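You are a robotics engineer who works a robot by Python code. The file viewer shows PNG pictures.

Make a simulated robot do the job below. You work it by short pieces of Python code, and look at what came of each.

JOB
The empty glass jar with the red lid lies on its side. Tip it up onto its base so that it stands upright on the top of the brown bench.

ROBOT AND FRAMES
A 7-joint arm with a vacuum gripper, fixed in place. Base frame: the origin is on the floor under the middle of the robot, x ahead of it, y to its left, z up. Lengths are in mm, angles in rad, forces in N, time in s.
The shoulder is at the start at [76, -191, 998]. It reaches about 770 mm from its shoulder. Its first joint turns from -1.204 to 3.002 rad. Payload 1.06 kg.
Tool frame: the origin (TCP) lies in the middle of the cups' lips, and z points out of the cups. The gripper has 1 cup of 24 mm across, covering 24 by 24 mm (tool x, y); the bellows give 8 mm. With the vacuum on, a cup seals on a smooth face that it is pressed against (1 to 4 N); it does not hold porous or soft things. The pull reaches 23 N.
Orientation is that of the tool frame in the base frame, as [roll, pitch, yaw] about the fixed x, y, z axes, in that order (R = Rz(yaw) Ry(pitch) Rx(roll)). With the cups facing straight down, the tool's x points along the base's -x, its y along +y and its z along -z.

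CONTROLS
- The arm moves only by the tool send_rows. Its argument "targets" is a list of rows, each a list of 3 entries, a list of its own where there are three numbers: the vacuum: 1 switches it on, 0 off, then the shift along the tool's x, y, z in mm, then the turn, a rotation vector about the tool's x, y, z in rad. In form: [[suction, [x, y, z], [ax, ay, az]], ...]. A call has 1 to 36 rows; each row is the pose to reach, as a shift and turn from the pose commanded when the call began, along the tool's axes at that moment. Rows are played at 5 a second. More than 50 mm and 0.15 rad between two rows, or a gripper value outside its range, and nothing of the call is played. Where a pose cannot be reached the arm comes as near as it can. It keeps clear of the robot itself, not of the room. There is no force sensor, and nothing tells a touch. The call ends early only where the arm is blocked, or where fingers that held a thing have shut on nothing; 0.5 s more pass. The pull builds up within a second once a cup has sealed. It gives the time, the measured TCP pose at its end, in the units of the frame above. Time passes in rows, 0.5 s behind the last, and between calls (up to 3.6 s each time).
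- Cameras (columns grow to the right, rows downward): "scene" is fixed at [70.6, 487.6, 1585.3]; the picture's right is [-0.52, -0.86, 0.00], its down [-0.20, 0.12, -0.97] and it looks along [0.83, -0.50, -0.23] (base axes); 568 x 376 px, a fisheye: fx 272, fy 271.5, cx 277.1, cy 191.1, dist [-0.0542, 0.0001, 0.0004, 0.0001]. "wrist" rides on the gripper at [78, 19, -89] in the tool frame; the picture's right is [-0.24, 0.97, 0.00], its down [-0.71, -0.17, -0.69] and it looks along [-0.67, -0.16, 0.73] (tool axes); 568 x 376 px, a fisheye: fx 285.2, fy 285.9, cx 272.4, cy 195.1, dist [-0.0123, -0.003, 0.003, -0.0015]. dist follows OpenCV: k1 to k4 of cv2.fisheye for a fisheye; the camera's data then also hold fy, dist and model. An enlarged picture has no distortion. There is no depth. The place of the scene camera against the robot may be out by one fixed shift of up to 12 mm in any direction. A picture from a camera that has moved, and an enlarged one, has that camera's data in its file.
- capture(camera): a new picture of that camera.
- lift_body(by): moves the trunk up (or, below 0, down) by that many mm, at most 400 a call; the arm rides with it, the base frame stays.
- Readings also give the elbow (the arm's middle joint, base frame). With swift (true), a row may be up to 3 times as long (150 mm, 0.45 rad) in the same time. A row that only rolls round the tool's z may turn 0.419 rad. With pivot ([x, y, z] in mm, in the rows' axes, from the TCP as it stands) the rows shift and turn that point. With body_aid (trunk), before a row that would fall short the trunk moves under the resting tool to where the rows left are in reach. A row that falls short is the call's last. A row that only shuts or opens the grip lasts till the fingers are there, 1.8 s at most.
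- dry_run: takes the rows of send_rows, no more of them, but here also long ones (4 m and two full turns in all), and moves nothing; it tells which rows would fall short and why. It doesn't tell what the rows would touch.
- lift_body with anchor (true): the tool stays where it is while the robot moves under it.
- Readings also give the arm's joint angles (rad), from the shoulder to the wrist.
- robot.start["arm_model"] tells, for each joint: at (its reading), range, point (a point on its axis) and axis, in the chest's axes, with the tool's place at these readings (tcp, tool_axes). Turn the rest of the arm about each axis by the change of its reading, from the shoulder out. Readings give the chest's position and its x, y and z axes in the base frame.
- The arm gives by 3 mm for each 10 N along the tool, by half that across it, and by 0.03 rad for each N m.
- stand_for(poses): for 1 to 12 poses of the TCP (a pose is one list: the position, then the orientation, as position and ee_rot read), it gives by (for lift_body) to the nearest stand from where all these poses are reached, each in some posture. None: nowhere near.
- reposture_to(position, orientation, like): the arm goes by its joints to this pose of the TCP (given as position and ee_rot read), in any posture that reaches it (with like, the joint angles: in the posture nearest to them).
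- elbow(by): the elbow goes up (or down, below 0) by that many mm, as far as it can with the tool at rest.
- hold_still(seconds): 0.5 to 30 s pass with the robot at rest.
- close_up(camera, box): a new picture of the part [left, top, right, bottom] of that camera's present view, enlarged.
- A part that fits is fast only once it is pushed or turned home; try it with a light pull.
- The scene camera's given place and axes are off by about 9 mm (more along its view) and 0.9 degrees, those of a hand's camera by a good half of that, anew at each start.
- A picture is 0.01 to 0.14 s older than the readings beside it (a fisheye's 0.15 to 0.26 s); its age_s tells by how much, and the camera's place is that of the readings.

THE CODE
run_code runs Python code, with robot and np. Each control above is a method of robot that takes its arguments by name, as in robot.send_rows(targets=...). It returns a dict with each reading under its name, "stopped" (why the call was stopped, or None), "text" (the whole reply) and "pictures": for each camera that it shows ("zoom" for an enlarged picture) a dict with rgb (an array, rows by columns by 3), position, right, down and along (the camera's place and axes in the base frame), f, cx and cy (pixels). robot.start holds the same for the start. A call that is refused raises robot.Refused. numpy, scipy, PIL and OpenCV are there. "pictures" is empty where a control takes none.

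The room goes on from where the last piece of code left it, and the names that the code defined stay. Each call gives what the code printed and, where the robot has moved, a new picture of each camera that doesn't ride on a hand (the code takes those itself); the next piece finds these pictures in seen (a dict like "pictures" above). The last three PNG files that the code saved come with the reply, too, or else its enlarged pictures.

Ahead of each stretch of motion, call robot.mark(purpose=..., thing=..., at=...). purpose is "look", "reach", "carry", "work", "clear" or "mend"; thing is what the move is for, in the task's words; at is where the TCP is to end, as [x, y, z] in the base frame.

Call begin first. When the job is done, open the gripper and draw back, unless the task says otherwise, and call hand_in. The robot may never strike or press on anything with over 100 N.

Request:
begin()

```text
The code runs in /workdir/runs/start0.
time: 0.0
position: [325.0, -92.4, 1142.6]
ee_rot: [3.139, 0.001, 3.14]
joint angles: [2.946, 0.576, -1.522, 1.562, -0.855, 2.011, -1.969]
elbow: [262.7, -332.1, 1191.6]
trunk travel left (down, up): [-291.0, 202.0]
chest position: [59.5, 2.2, 1008.7]
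chest axes: [[0.8345, 0.0002, -0.551], [-0.0002, 1.0, 0.0], [0.551, 0.0001, 0.8345]]
at 0 s; pictures: scene
```

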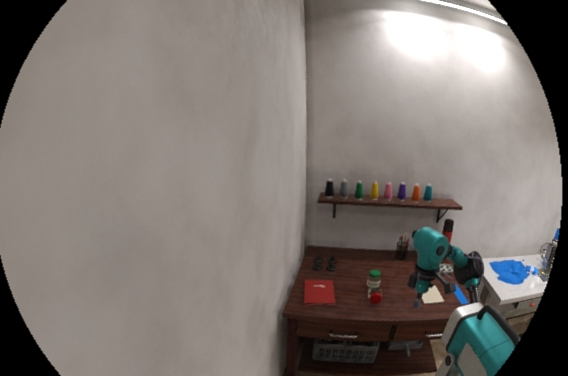

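```python
from PIL import Image
print({k:v for k,v in robot.start.items() if k not in('pictures','text')})
def save(p,name,s=1):
    im=Image.fromarray(np.asarray(p['rgb']).astype(np.uint8))
    if s!=1: im=im.resize((im.width*s,im.height*s),Image.LANCZOS)
    im.save(name)
def info(p): print({k:(v if k!='rgb' else v.shape) for k,v in p.items()})
z1=robot.close_up(camera='scene',box=[280,215,490,355])['pictures']['zoom'];save(z1,'z1.png');info(z1)
z2=robot.close_up(camera='scene',box=[345,262,405,312])['pictures']['zoom'];save(z2,'z2.png');info(z2)
w=robot.capture(camera='wrist')['pictures']['wrist'];save(w,'w0.png',2);info(w);w0=w
```

```text
{'stopped': None, 'time': 0.0, 'position': [325.0, -92.4, 1142.6], 'ee_rot': [3.139, 0.001, 3.14], 'joint angles': [2.946, 0.576, -1.522, 1.562, -0.855, 2.011, -1.969], 'elbow': [262.7, -332.1, 1191.6], 'trunk travel left (down, up)': [-291.0, 202.0], 'chest position': [59.5, 2.2, 1008.7], 'chest axes': [[0.8345, 0.0002, -0.551], [-0.0002, 1.0, 0.0], [0.551, 0.0001, 0.8345]], 'arm_model': {'at': [2.94629, 0.57578, -1.52228, 1.56207, -0.85591, 2.00992, -1.9696], 'range': [[-1.15192, 2.96706], [-0.40143, 2.56563], [-2.56563, 2.56563], [0.03491, 2.51327], [-2.86234, 2.86234], [-2.00713, 2.00713], [-3.00197, 3.00197]], 'point': [[20.0, -124.4, 0.0], [20.0, -191.4, 0.0], [34.7, -240.7, 74.4], [70.8, -331.6, 263.8], [80.7, -273.2, 336.3], [46.3, -92.4, 410.2], [76.7, -92.3, 364.4]], 'axis': [[0.0, -1.0, 0.0], [0.981, 0.0, -0.194], [0.1627, -0.5445, 0.8228], [-0.985, -0.0406, 0.1679], [0.0594, 0.833, 0.55], [-0.7682, 0.39, -0.5076], [0.5516, 0.001, -0.8341]], 'slides': [False, False, False, False, False, False, False], 'tcp': [147.3, -92.2, 257.6], 'tool_axes': [[-0.8341, 0.0019, -0.5516], [0.001, 1.0, 0.0018], [0.5516, 0.001, -0.8341]]}}
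{'position': array([  70.6,  487.6, 1585.3]), 'right': array([-0.5169, -0.856 ,  0.    ]), 'down': array([-0.1993,  0.1203, -0.9725]), 'along': array([ 0.8325, -0.5027, -0.2328]), 'f': 414.3, 'cx': -4.6, 'cy': 44.8, 'age_s': 0.183, 'rgb': (568, 568, 3)}
{'position': array([  70.6,  487.6, 1585.3]), 'right': array([-0.5169, -0.856 ,  0.    ]), 'down': array([-0.1993,  0.1203, -0.9725]), 'along': array([ 0.8325, -0.5027, -0.2328]), 'f': 1866.5, 'cx': -490.9, 'cy': -474.3, 'age_s': 0.183, 'rgb': (568, 568, 3)}
{'position': array([ 244.9,  -73.1, 1232. ]), 'right': array([0.2356, 0.9719, 0.0012]), 'down': array([ 0.708 , -0.1725,  0.6847]), 'along': array([ 0.6656, -0.1605, -0.7288]), 'f': 285.2, 'cx': 272.4, 'cy': 195.1, 'fy': 285.9, 'dist': array([-0.0123, -0.003 ,  0.003 , -0.0015]), 'model': 'fisheye', 'age_s': 0.227, 'rgb': (376, 568, 3)}
at 0 s; pictures: z1.png, z2.png, w0.png
```

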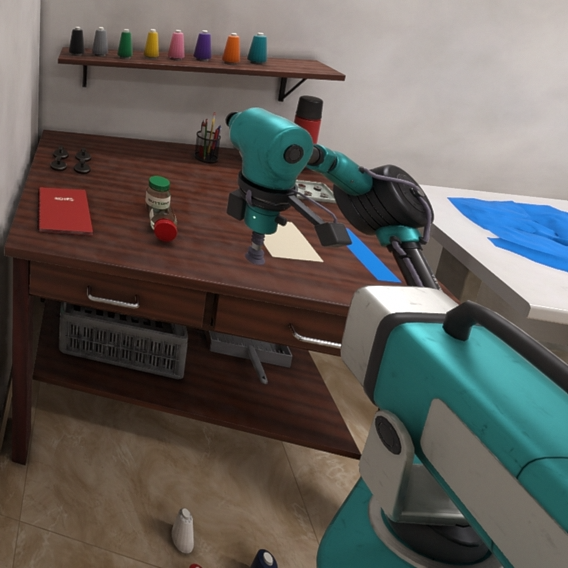

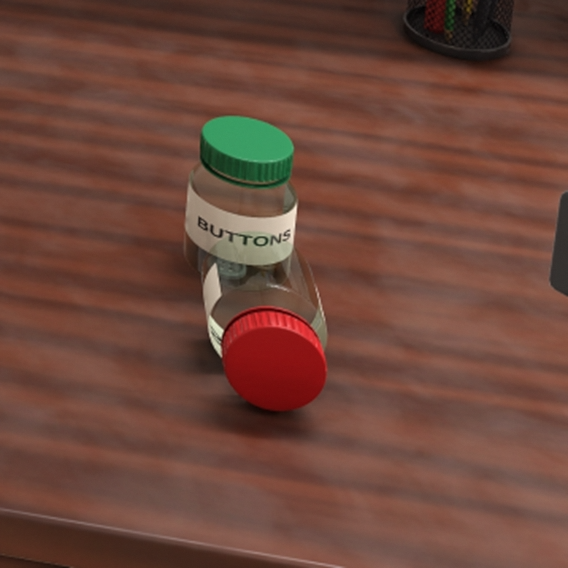

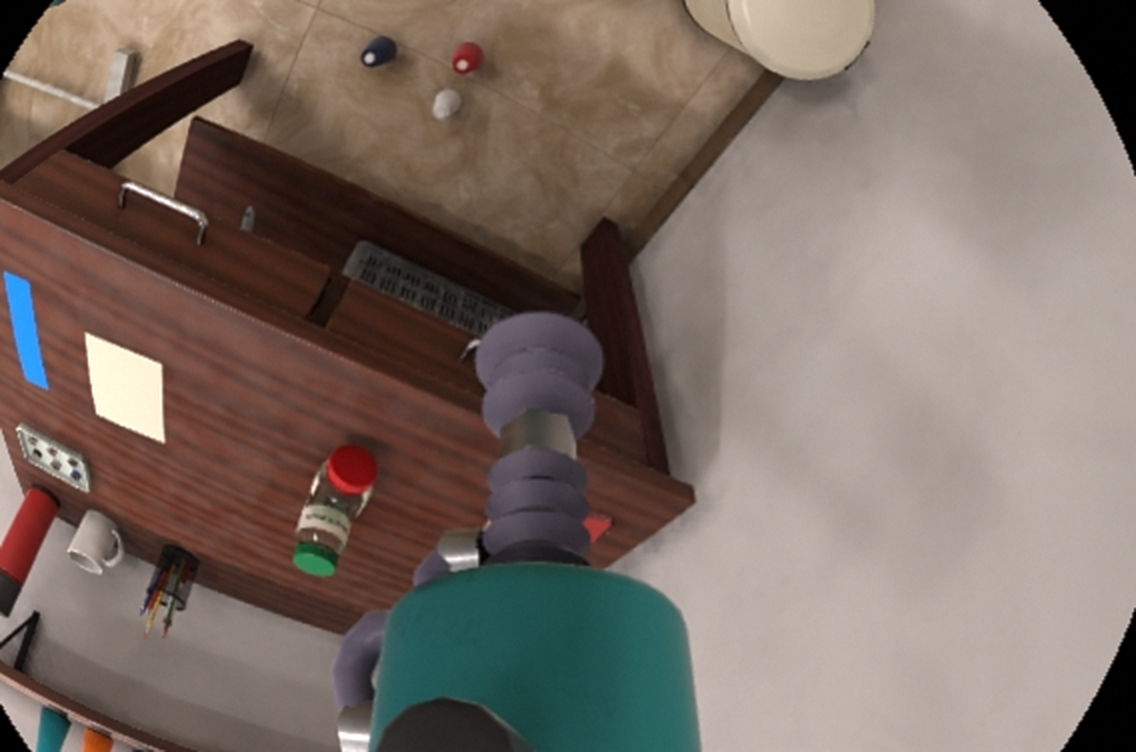

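```python
z3=robot.close_up(camera='wrist',box=[130,215,205,295])['pictures']['zoom'];save(z3,'z3.png',2);info(z3)
z4=robot.close_up(camera='scene',box=[356,267,394,307])['pictures']['zoom'];save(z4,'z4.png',2);info(z4)
```

```text
{'position': array([ 244.9,  -73.1, 1232. ]), 'right': array([0.2356, 0.9719, 0.0012]), 'down': array([ 0.708 , -0.1725,  0.6847]), 'along': array([ 0.6656, -0.1605, -0.7288]), 'f': 1697.5, 'cx': 977.3, 'cy': -118.6, 'age_s': 0.227, 'rgb': (568, 568, 3)}
{'position': array([  70.6,  487.6, 1585.3]), 'right': array([-0.5169, -0.856 ,  0.    ]), 'down': array([-0.1993,  0.1203, -0.9725]), 'along': array([ 0.8325, -0.5027, -0.2328]), 'f': 2118.9, 'cx': -579.5, 'cy': -563.8, 'age_s': 0.183, 'rgb': (568, 568, 3)}
at 0 s; pictures: z3.png, z4.png
```

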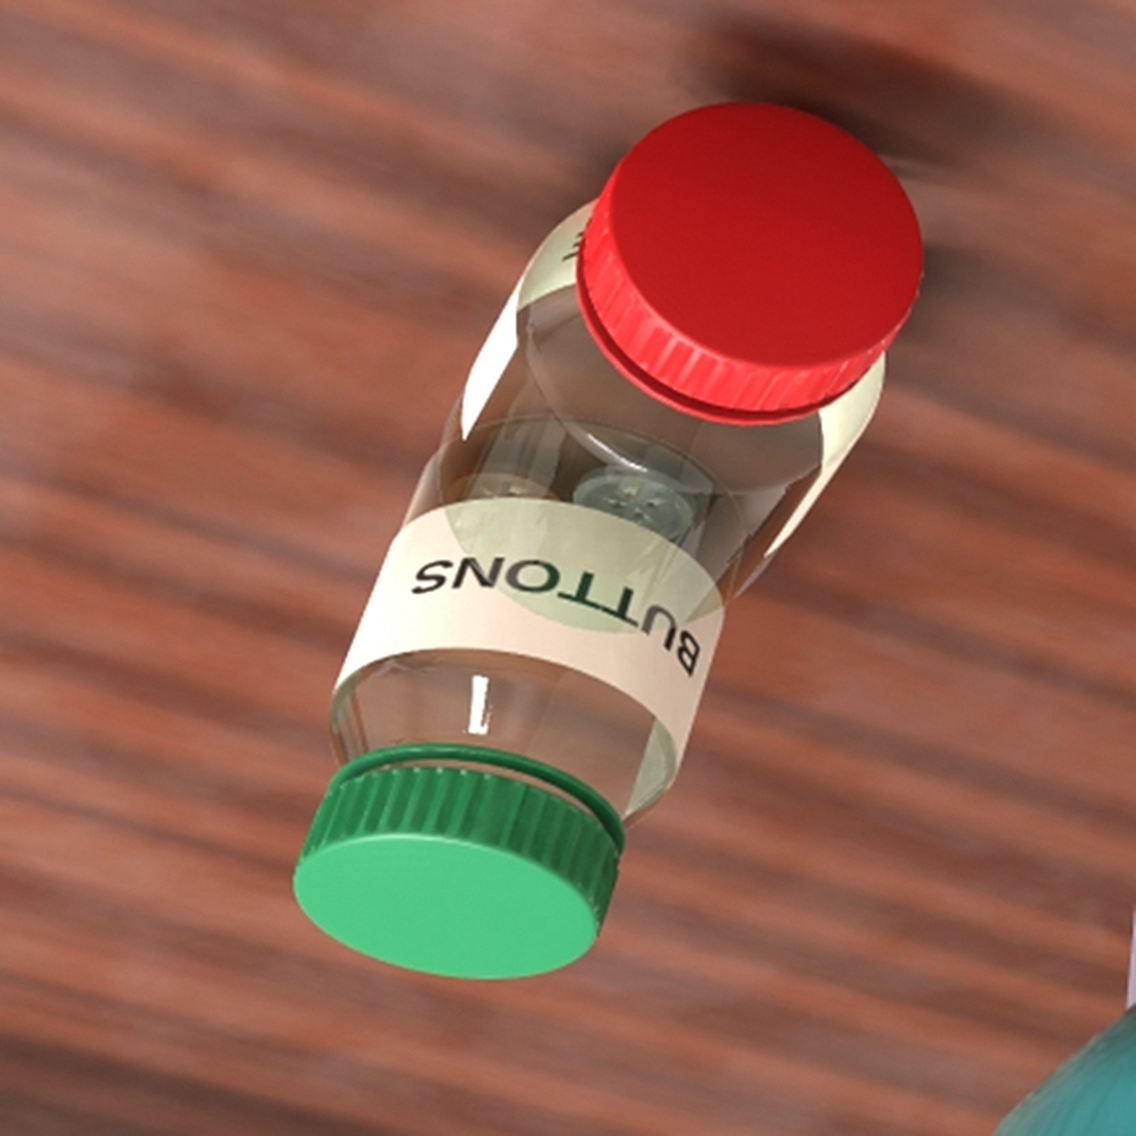

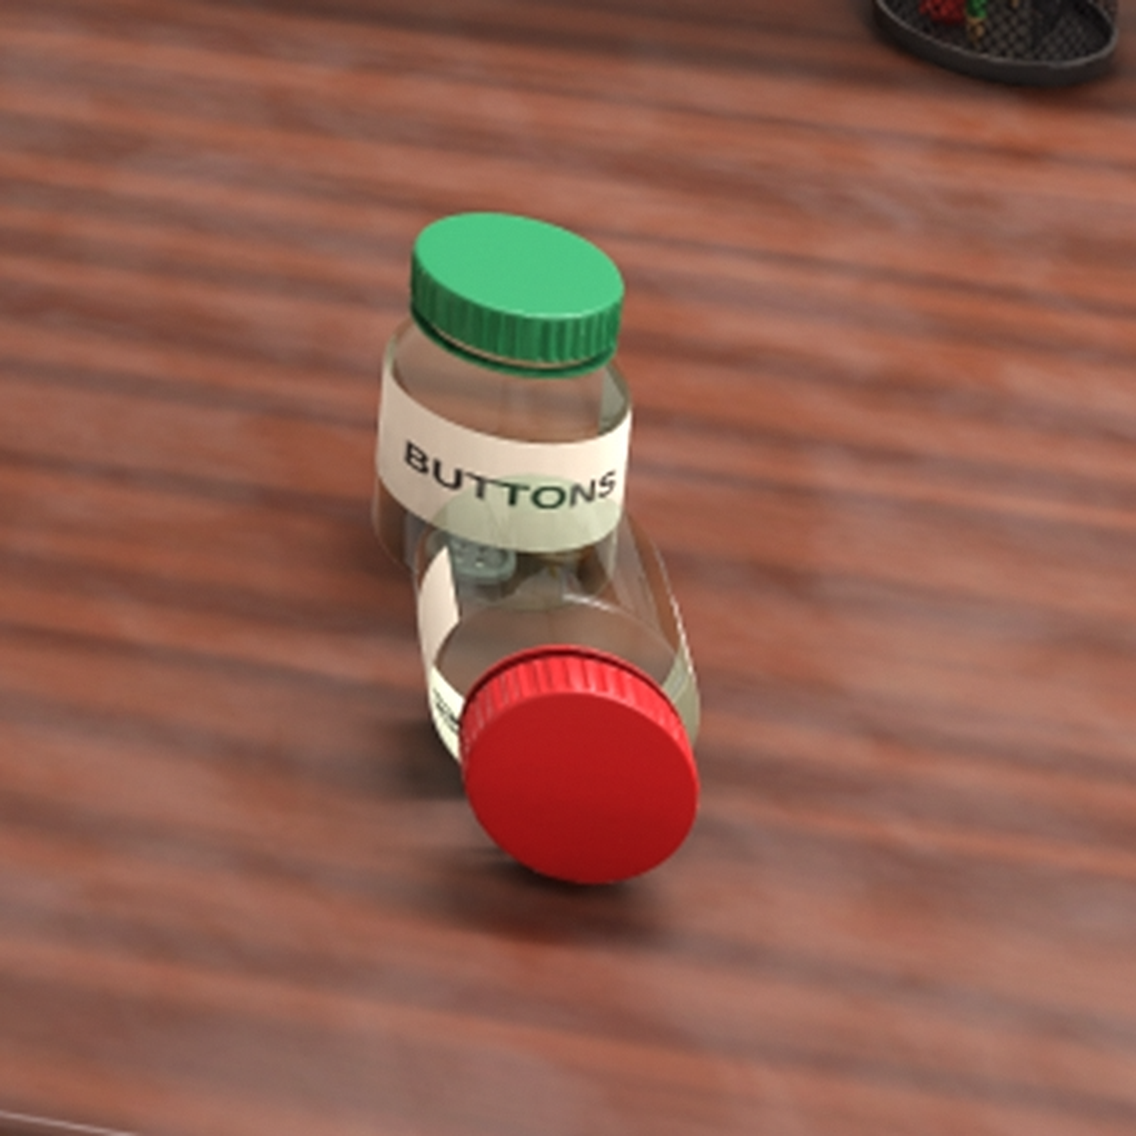

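```python
import cv2
from scipy.spatial.transform import Rotation as Rot
from scipy.optimize import least_squares
def ray(p,u,v):
    if p.get('model')=='fisheye':
        K=np.array([[p['f'],0,p['cx']],[0,p['fy'],p['cy']],[0,0,1]])
        x,y=cv2.fisheye.undistortPoints(np.array([[[u,v]]],float),K,np.array(p['dist'],float)).ravel()
    else:
        x=(u-p['cx'])/p['f'];y=(v-p['cy'])/p['f']
    d=np.array(p['right'])*x+np.array(p['down'])*y+np.array(p['along'])
    return np.array(p['position'],float),d/np.linalg.norm(d)
def proj(p,X):
    X=np.atleast_2d(X)-np.array(p['position'])
    c=np.stack([X@p['right'],X@p['down'],X@p['along']],1)
    if p.get('model')=='fisheye':
        r=np.hypot(c[:,0],c[:,1]);th=np.arctan2(r,c[:,2]);k=p['dist']
        td=th*(1+k[0]*th**2+k[1]*th**4+k[2]*th**6+k[3]*th**8)
        return np.stack([p['f']*td*c[:,0]/r+p['cx'],p['fy']*td*c[:,1]/r+p['cy']],1)
    return np.stack([p['f']*c[:,0]/c[:,2]+p['cx'],p['f']*c[:,1]/c[:,2]+p['cy']],1)
def tri(*rs):
    A=np.zeros((3,3));b=np.zeros(3)
    for o,d in rs:
        M=np.eye(3)-np.outer(d,d);A+=M;b+=M@o
    X=np.linalg.solve(A,b)
    return X.round(1),[round(float(np.linalg.norm(np.cross(X-o,d))),1) for o,d in rs]
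def atz(r,z):
    o,d=r;return (o+d*(z-o[2])/d[2]).round(1)
print('red',tri(ray(z3,766/2,235/2),ray(z4,582/2,789/2)))
print('green',tri(ray(z3,447/2,907/2),ray(z4,518/2,264/2)))
# paper corners
for a,b in [((86,333),(323,261)),((162,365),(275,257)),((165,443),(260,218))]:
    print('paper',tri(ray(w0,a[0]/2,a[1]/2),ray(z1,*b)))
print('corner',tri(ray(w0,694/2,488/2),ray(z1,5,246)))
print('tcp in scene',proj(z1,[325,-92.4,1142.6]))
```

```text
red (array([ 648.2, -383.5,  854.8]), [1.7, 1.7])
green (array([ 754.5, -487.5,  914.1]), [0.1, 0.1])
paper (array([ 395.9, -634.1,  839.8]), [4.1, 4.1])
paper (array([ 436.1, -482.2,  892.3]), [3.5, 3.5])
paper (array([ 459.7, -440.9,  985.3]), [5.1, 5.1])
corner (array([866.2, -23.2, 799.9]), [7.8, 7.8])
tcp in scene [[244.75331228 256.62480277]]
at 0 s; pictures: none, as the robot has not moved
```

```python
z5=robot.close_up(camera='wrist',box=[0,100,200,330])['pictures']['zoom'];save(z5,'z5.png',2);info(z5)
z6=robot.close_up(camera='scene',box=[395,220,490,315])['pictures']['zoom'];save(z6,'z6.png',2);info(z6)
z7=robot.close_up(camera='scene',box=[283,240,410,330])['pictures']['zoom'];save(z7,'z7.png',2);info(z7)
```

```text
{'position': array([ 244.9,  -73.1, 1232. ]), 'right': array([0.2356, 0.9719, 0.0012]), 'down': array([ 0.708 , -0.1725,  0.6847]), 'along': array([ 0.6656, -0.1605, -0.7288]), 'f': 396.9, 'cx': 671.1, 'cy': 225.8, 'age_s': 0.227, 'rgb': (568, 568, 3)}
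{'position': array([  70.6,  487.6, 1585.3]), 'right': array([-0.5169, -0.856 ,  0.    ]), 'down': array([-0.1993,  0.1203, -0.9725]), 'along': array([ 0.8325, -0.5027, -0.2328]), 'f': 764.0, 'cx': -359.8, 'cy': -30.6, 'age_s': 0.183, 'rgb': (568, 568, 3)}
{'position': array([  70.6,  487.6, 1585.3]), 'right': array([-0.5169, -0.856 ,  0.    ]), 'down': array([-0.1993,  0.1203, -0.9725]), 'along': array([ 0.8325, -0.5027, -0.2328]), 'f': 956.5, 'cx': -21.2, 'cy': -111.7, 'age_s': 0.183, 'rgb': (568, 568, 3)}
at 0 s; pictures: z5.png, z6.png, z7.png
```

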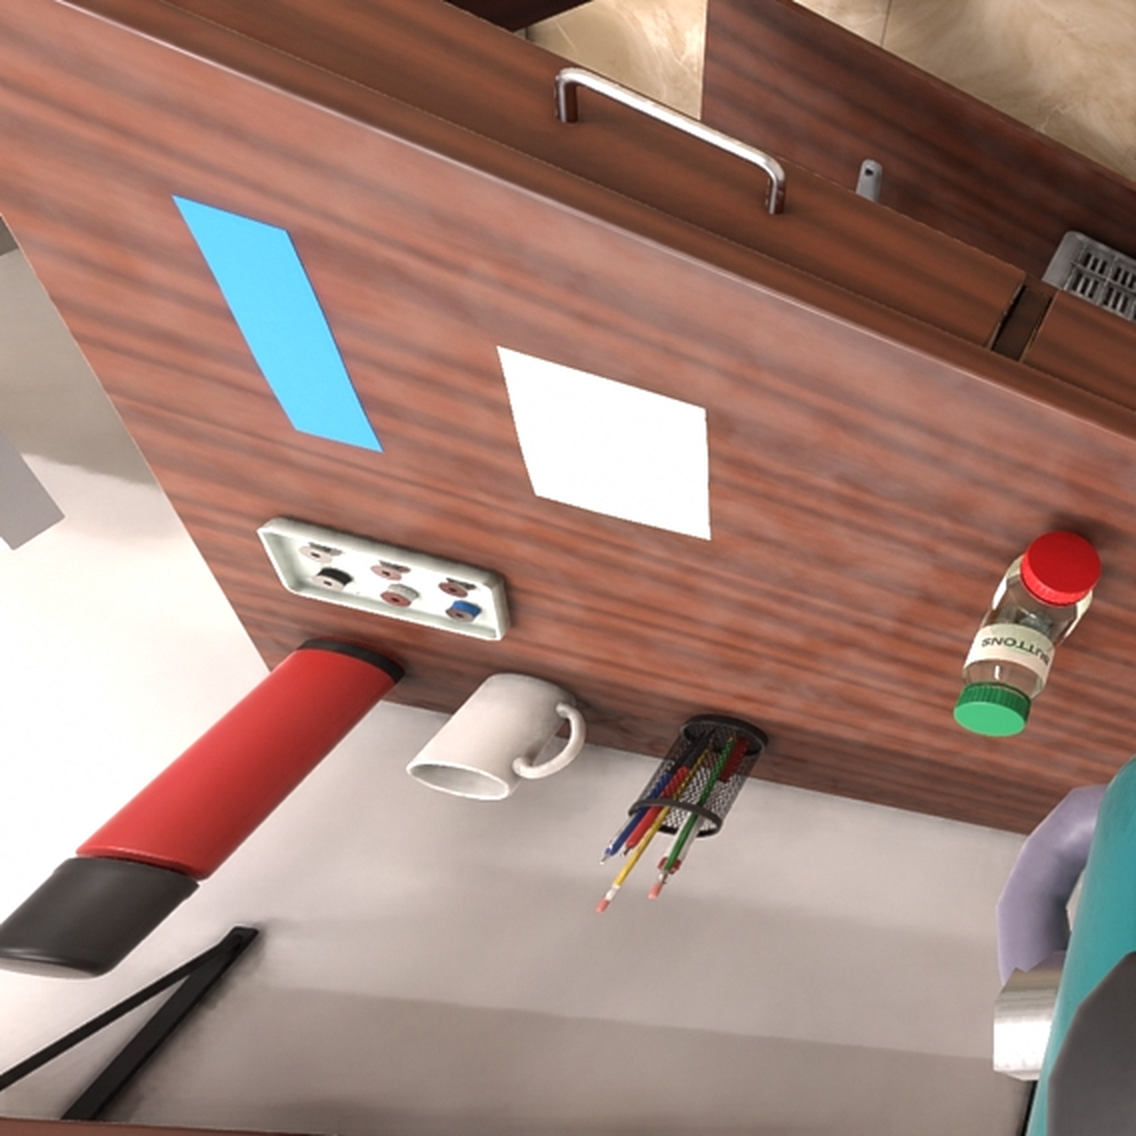

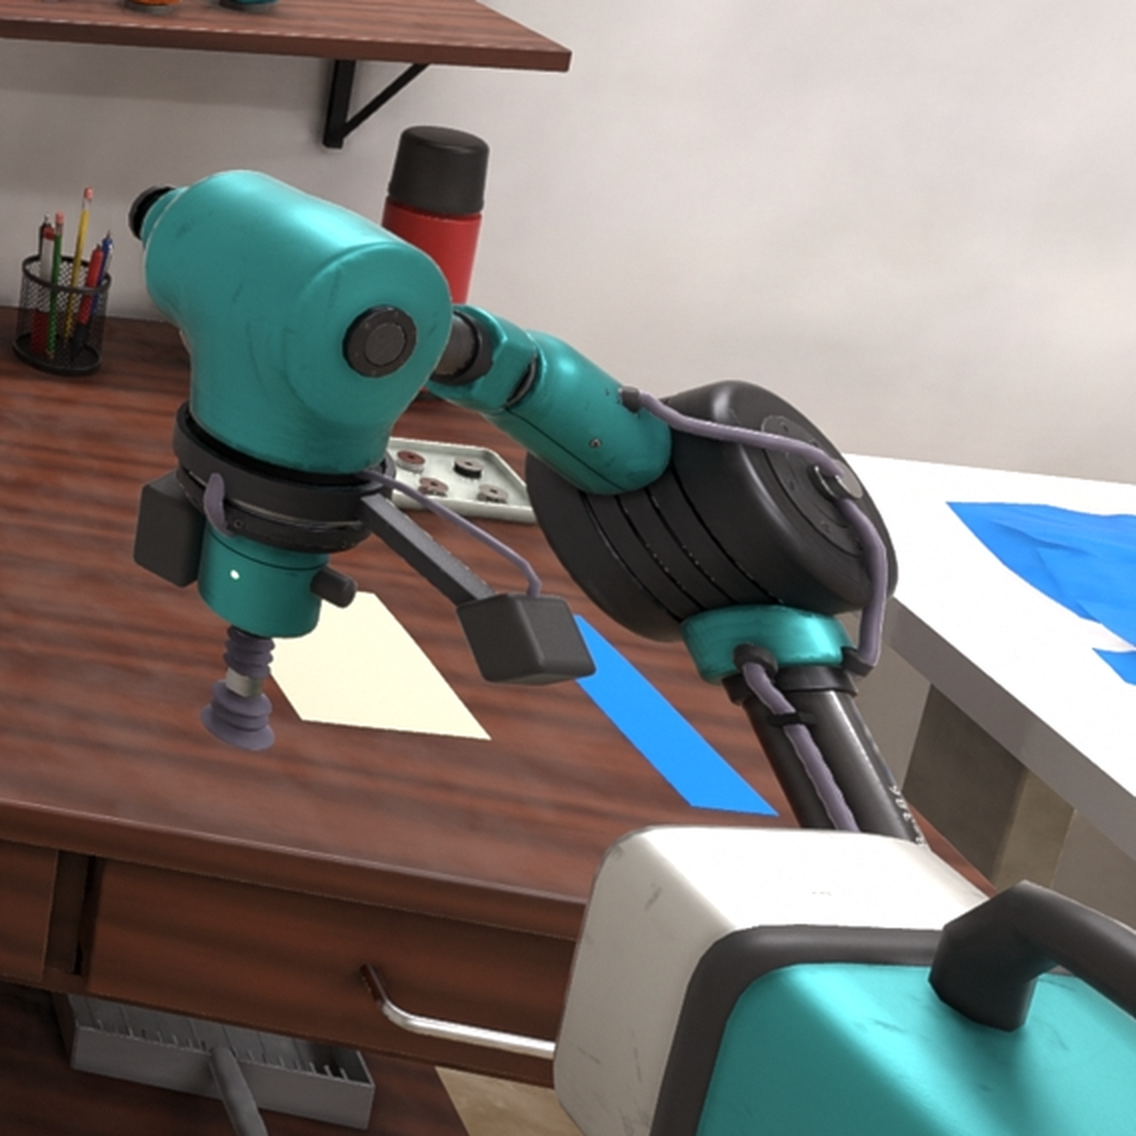

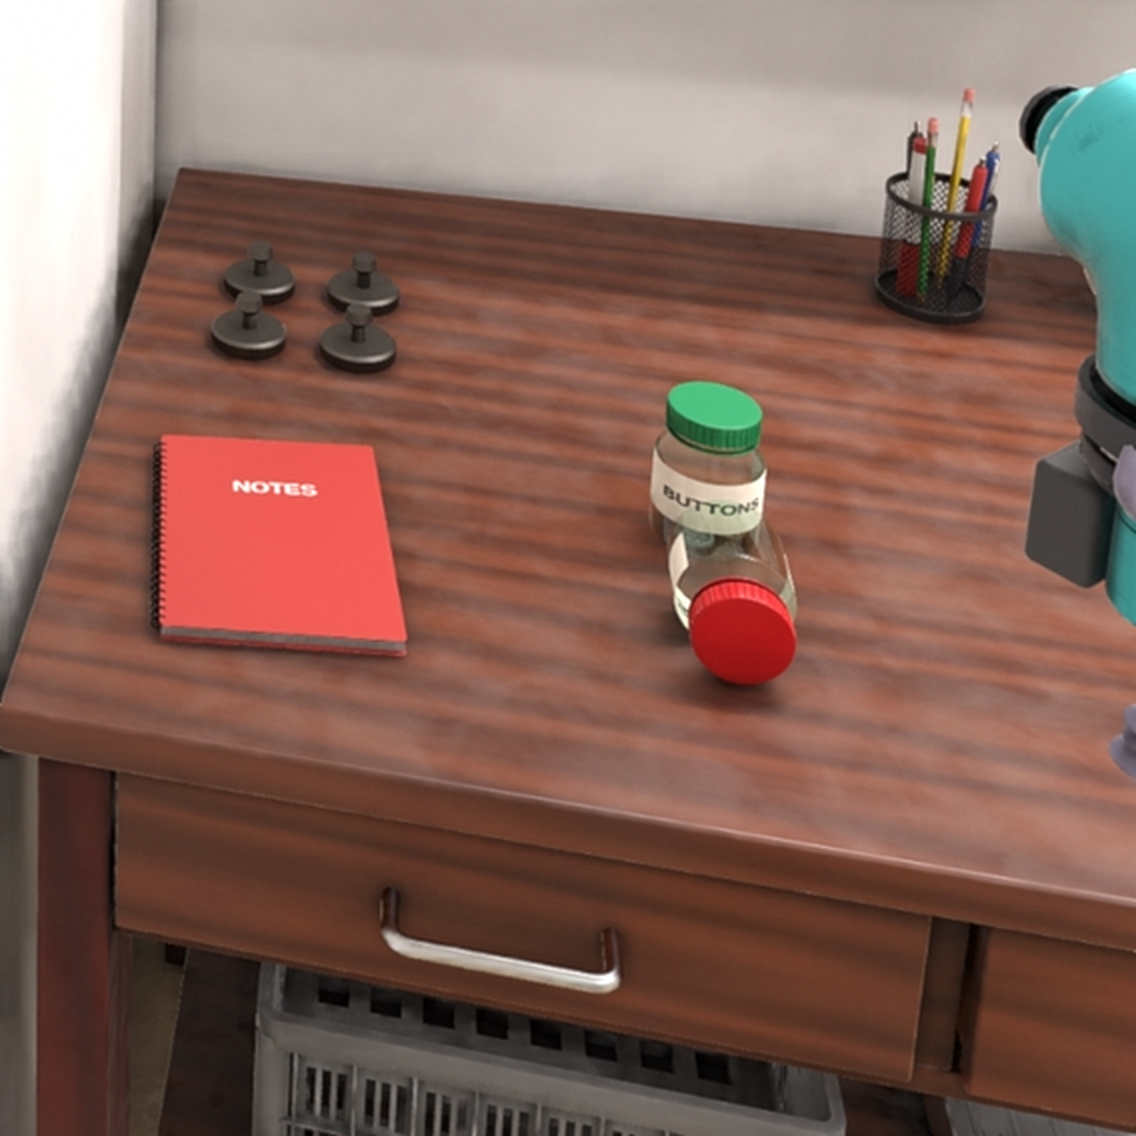

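```python
pairs=[((497,346),(491,739)),((706,409),(302,718)),((536,495),(374,594)),((172,195),(779,815)),((287,231),(692,805))]
for a,b in pairs: print(tri(ray(z5,a[0]/2,a[1]/2),ray(z6,b[0]/2,b[1]/2)))
print('pencil',tri(ray(z5,600/2,910/2),ray(z6,89/2,189/2)))
print('tcp z6',proj(z6,[325,-92.4,1142.6])*2, 'seen (238,727)')
print('tcp w0',proj(w0,[325,-92.4,1142.6])*2, 'seen (540,360)')
def redmask(p):
    a=p['rgb'].astype(float);return (a[...,0]>2.5*a[...,1])&(a[...,0]>2.3*a[...,2])&(a[...,0]>70)
def circle(C,n,r,N=200):
    n=n/np.linalg.norm(n);a=np.cross(n,[0,0,1.]) if abs(n[2])<.9 else np.cross(n,[1.,0,0]);a/=np.linalg.norm(a);b=np.cross(n,a)
    t=np.linspace(0,2*np.pi,N);return C+r*(np.outer(np.cos(t),a)+np.outer(np.sin(t),b))
def cres(p,pts,C,n,r):
    out=[]
    for u,v in pts:
        o,d=ray(p,u,v);X=o+d*((C-o)@n)/(d@n);out.append(np.linalg.norm(X-C)-r)
    return np.array(out)
e3=(np.array([(745,102),(800,110),(860,143),(905,195),(922,260),(905,315),(860,353),(790,367),(720,354),(660,318),(620,265),(610,215),(630,155),(680,114)])-.5)/2
e4=(np.array([(560,693),(620,700),(670,732),(697,790),(685,838),(645,872),(590,883),(530,868),(485,830),(466,780),(480,730),(515,702)])-.5)/2
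for p,e in((z3,e3),(z4,e4)):
    def f(x):
        n=np.array([np.cos(x[3])*np.cos(x[4]),np.sin(x[3])*np.cos(x[4]),np.sin(x[4])]);return cres(p,e,x[:3],n,30)
    s=least_squares(f,[648,-383,855,-0.7,0]);print(s.x,np.abs(s.fun).max())
def f(x):
    n=np.array([np.cos(x[3]),np.sin(x[3]),0]);return np.r_[cres(z3,e3,x[:3],n,x[4]),cres(z4,e4,x[:3],n,x[4])]
s=least_squares(f,[648,-383,855,-0.7,30]);print(s.x,np.abs(s.fun).max())
```

```text
(array([ 413.6, -703.1,  792.9]), [3.7, 3.7])
(array([ 455.2, -521.2,  861.4]), [1.7, 1.7])
(array([ 464.1, -620.5,  906.4]), [1.8, 1.8])
(array([ 288.6, -825.8,  767.9]), [1.7, 1.7])
(array([ 324.2, -793.4,  762.7]), [2.4, 2.4])
pencil (array([ 872.6, -935.2,  987.2]), [2.4, 2.4])
tcp z6 [[200.05209068 720.04136769]] seen (238,727)
tcp w0 [[544.83101356 384.6869678 ]] seen (540,360)
[ 6.91390312e+02 -4.16349517e+02  8.15890428e+02 -8.07096179e-01
  1.53105434e-03] 0.2806928256942314
[ 6.94494968e+02 -4.53133509e+02  7.94622494e+02 -8.02716400e-01
 -3.68832802e-03] 0.5288143612114844
[ 6.48724217e+02 -3.83784735e+02  8.54251783e+02 -8.15522768e-01
  2.74482649e+01] 1.9596950639398223
at 0 s; pictures: none, as the robot has not moved
```

```python
z8=robot.close_up(camera='wrist',box=[195,145,345,300])['pictures']['zoom'];save(z8,'z8.png',2);info(z8)
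z9=robot.close_up(camera='scene',box=[400,222,462,312])['pictures']['zoom'];save(z9,'z9.png',2);info(z9)
z10=robot.close_up(camera='scene',box=[404,262,444,310])['pictures']['zoom'];save(z10,'z10.png',2);info(z10)
```

```text
{'position': array([ 244.9,  -73.1, 1232. ]), 'right': array([0.2356, 0.9719, 0.0012]), 'down': array([ 0.708 , -0.1725,  0.6847]), 'along': array([ 0.6656, -0.1605, -0.7288]), 'f': 982.4, 'cx': 293.4, 'cy': 178.7, 'age_s': 0.227, 'rgb': (568, 568, 3)}
{'position': array([  70.6,  487.6, 1585.3]), 'right': array([-0.5169, -0.856 ,  0.    ]), 'down': array([-0.1993,  0.1203, -0.9725]), 'along': array([ 0.8325, -0.5027, -0.2328]), 'f': 1151.6, 'cx': -543.5, 'cy': -143.6, 'age_s': 0.183, 'rgb': (568, 568, 3)}
{'position': array([  70.6,  487.6, 1585.3]), 'right': array([-0.5169, -0.856 ,  0.    ]), 'down': array([-0.1993,  0.1203, -0.9725]), 'along': array([ 0.8325, -0.5027, -0.2328]), 'f': 2037.4, 'cx': -1072.2, 'cy': -601.4, 'age_s': 0.183, 'rgb': (568, 568, 3)}
at 0 s; pictures: z8.png, z9.png, z10.png
```

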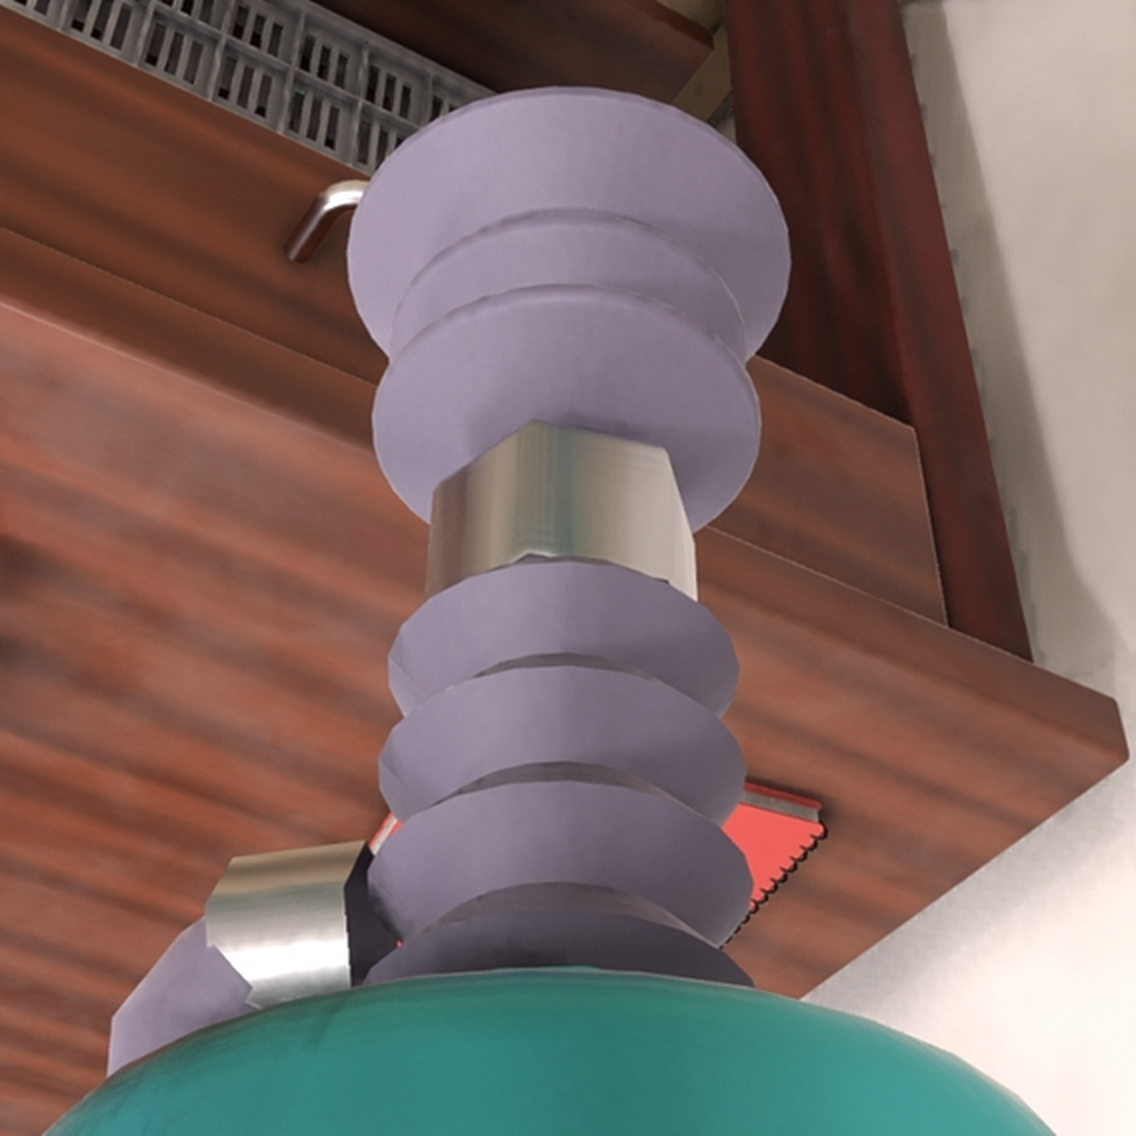

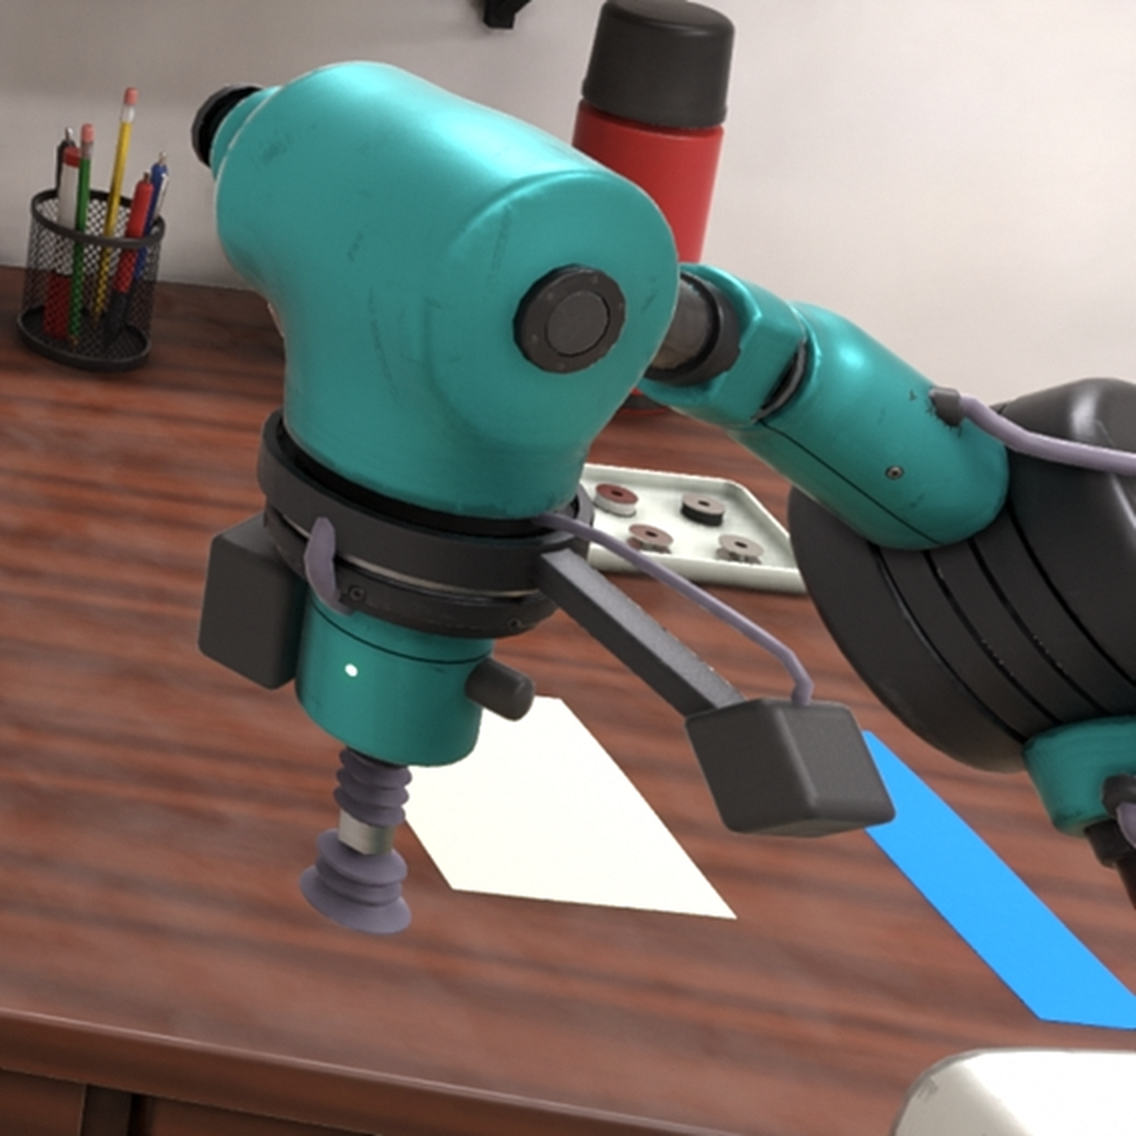

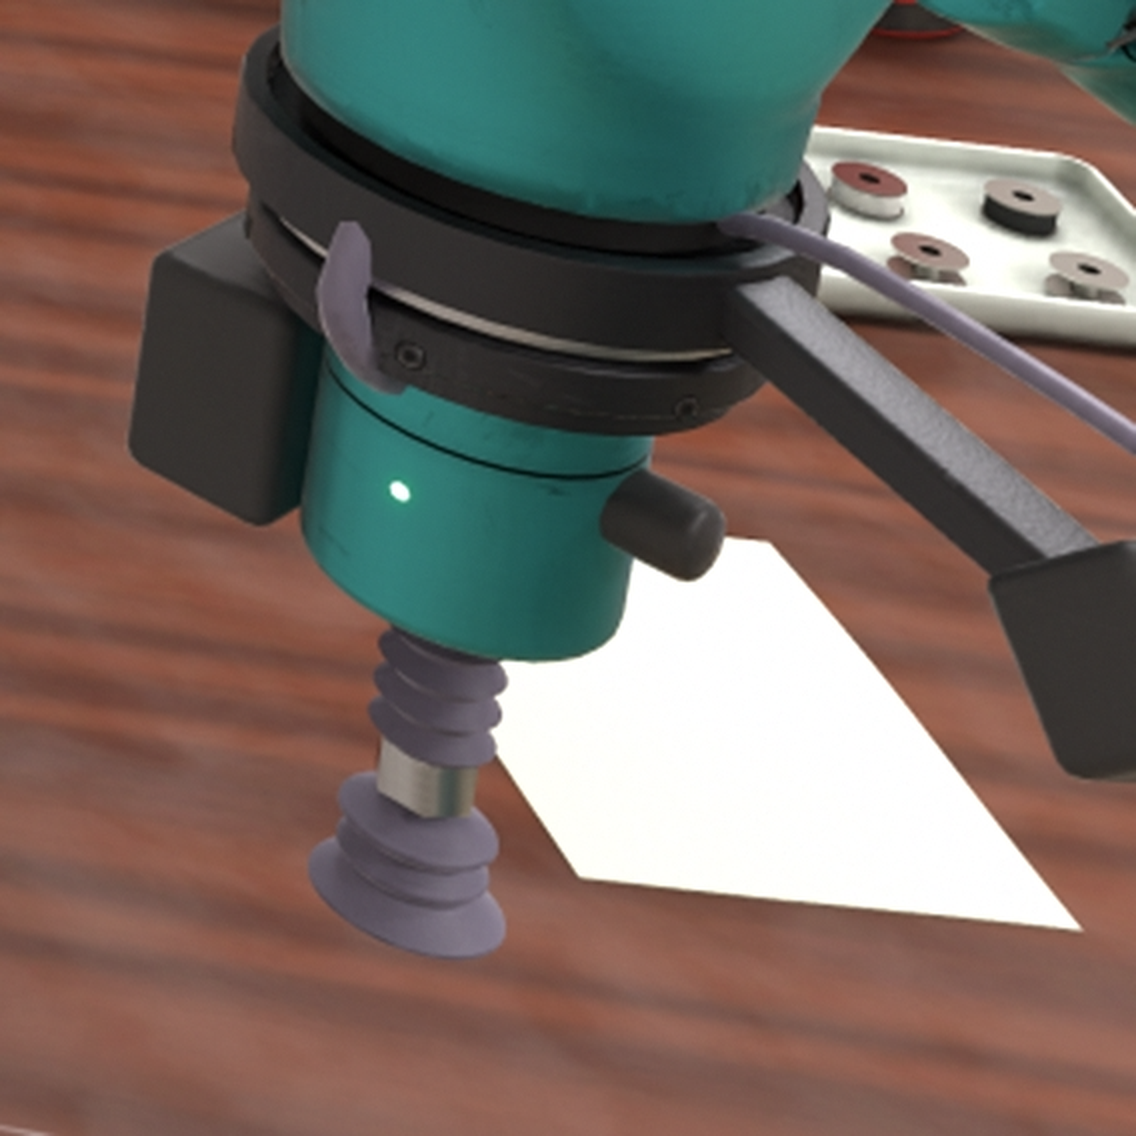

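```python
P0=np.array(robot.start['position']);R0=Rot.from_euler('xyz',robot.start['ee_rot']).as_matrix()
h=lambda L:(np.array(L,float)-.5)/2
e8=h([(560,87),(640,96),(700,120),(750,162),(783,215),(790,265),(778,315),(755,350),(480,102),(420,130),(372,178),(349,235),(352,290),(385,352)])
s=least_squares(lambda x:cres(z8,e8,x,R0[:,2],12),P0);print('wrist lip',s.x,R0.T@(s.x-P0),np.abs(s.fun).max());lipW=s.x
e10=h([(310,868),(322,842),(325,905),(365,937),(420,955),(470,957),(500,942),(506,920),(492,893)])
s=least_squares(lambda x:cres(z10,e10,x,R0[:,2],12),P0);print('scene lip',s.x,s.x-P0,np.abs(s.fun).max())
o=z10['position'];d=(s.x-o)/np.linalg.norm(s.x-o);lipS=o+d*np.linalg.norm(P0-o);print(lipS-P0)
def overlay(p,curves,name,s=2):
    im=cv2.resize(np.ascontiguousarray(p['rgb']).astype(np.uint8),None,fx=s,fy=s,interpolation=cv2.INTER_CUBIC)
    for c,col in curves:
        q=(proj(p,c)+.5)*s-.5
        if len(q)==1: cv2.circle(im,tuple(int(v) for v in q[0]),4,col,-1)
        else: cv2.polylines(im,[(q*16).astype(np.int32)],False,col,1,cv2.LINE_AA,4)
    Image.fromarray(im).save(name)
zt=R0[:,2]
cs=[(circle(lipS-zt*l,zt,r),(255,255,0)) for l,r in[(0,12),(60,21),(96,33),(110,36),(121,36),(125,33),(182,40)]]
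cs+=[(lipS+R0@np.array(v),(255,0,0)) for v in [(78,19,-89),(0,0,-182),(-40,12,-62),(-22,12,-62),(-40,12,-92),(40,0,-78)]]
overlay(z9,cs,'o9.png')
```

```text
wrist lip [ 312.19016419  -90.34818257 1151.08501484] [12.80459598  2.05343827 -8.49252838] 0.06783575526333685
scene lip [  79.78531542  495.32198978 1585.32923141] [-245.21468458  587.72198978  442.72923141] 1.3731238368563936e-12
[ 337.07627275 1077.24734856  444.58231813]
at 0 s; pictures: o9.png
```

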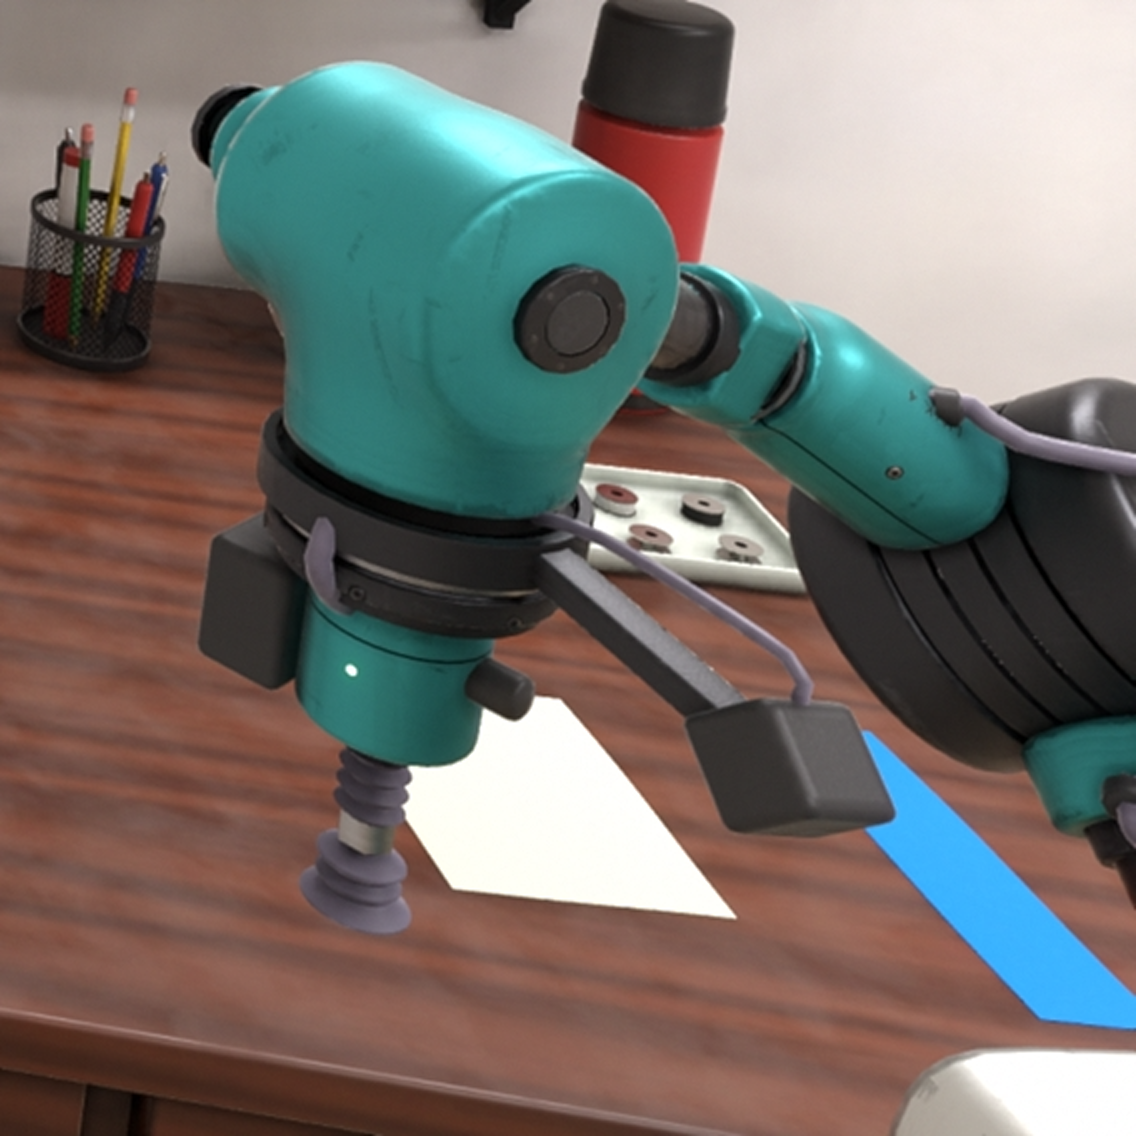

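```python
s=least_squares(lambda x:np.r_[cres(z10,e10,x[:3],R0[:,2],x[3]),np.linalg.norm(x[:3]-o)-np.linalg.norm(P0-o)],np.r_[P0+[-12,-8,0],12]);print('scene lip',s.x,s.x[:3]-P0,np.abs(s.fun).max());lipS=s.x[:3]
cs=[(circle(lipS-zt*l,zt,r),(255,255,0)) for l,r in[(0,s.x[3]),(60,23),(96,36),(110,40),(121,40),(125,36),(182,40)]]
cs+=[(lipS+R0@np.array(v),(255,0,0)) for v in [(78,19,-89),(0,0,-182),(-44,12,-62),(-22,12,-62),(-44,12,-92),(44,0,-78)]]
overlay(z9,cs,'o9.png')
```

```text
scene lip [ 314.64966932  -98.50244908 1144.82022087   12.67124116] [-10.35033068  -6.10244908   2.22022087] 0.795288222962526
at 0 s; pictures: o9.png
```

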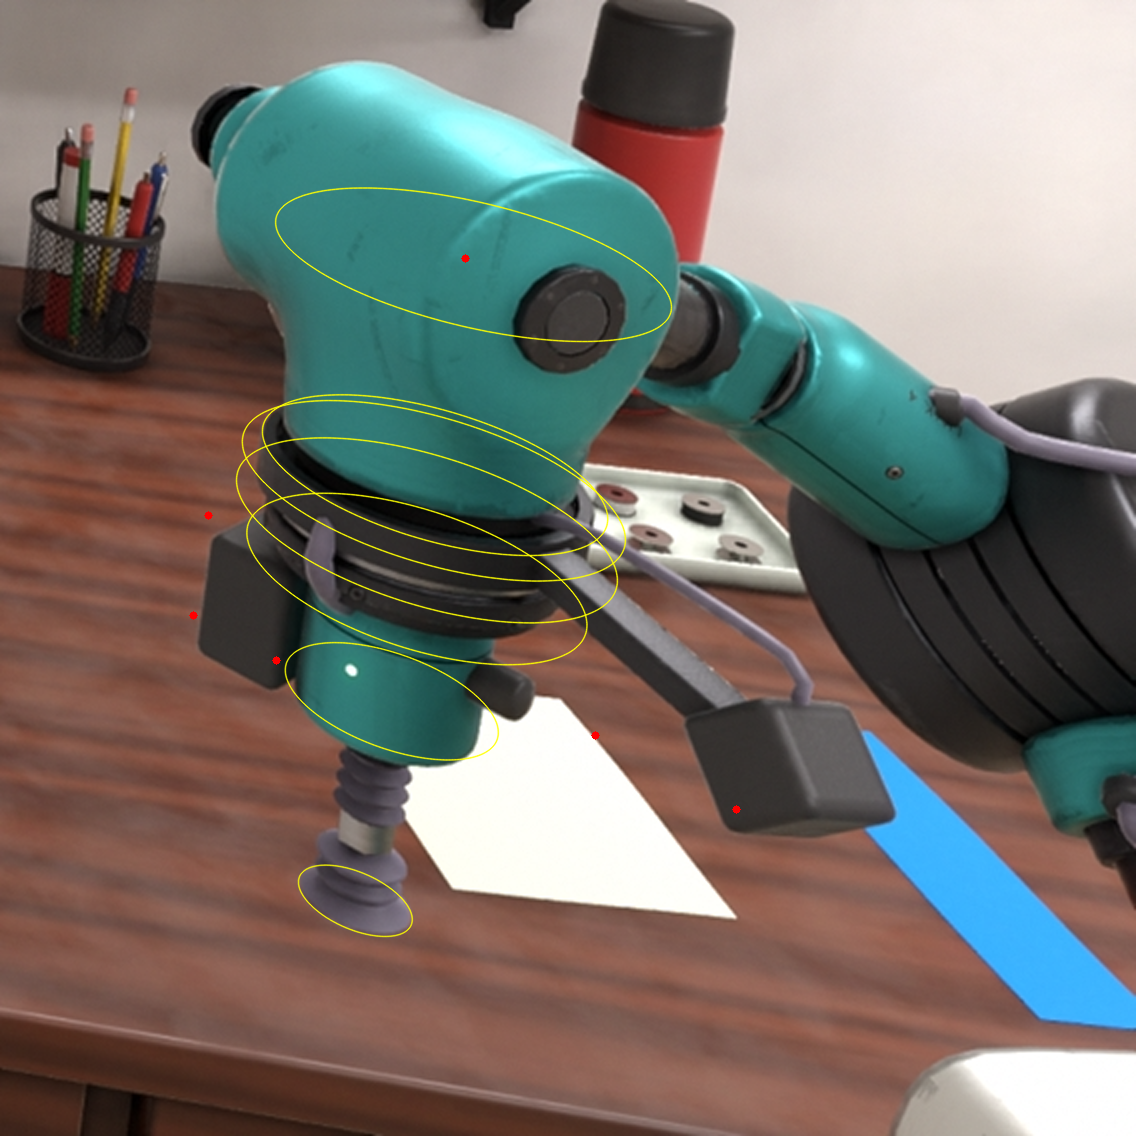

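```python
z11=robot.close_up(camera='wrist',box=[80,5,330,180])['pictures']['zoom'];save(z11,'z11.png',2)
save(z1,'z1b.png',2)
z12=robot.close_up(camera='scene',box=[283,320,440,376])['pictures']['zoom'];save(z12,'z12.png',2)
```

```text
at 0 s; pictures: z11.png, z1b.png, z12.png
```

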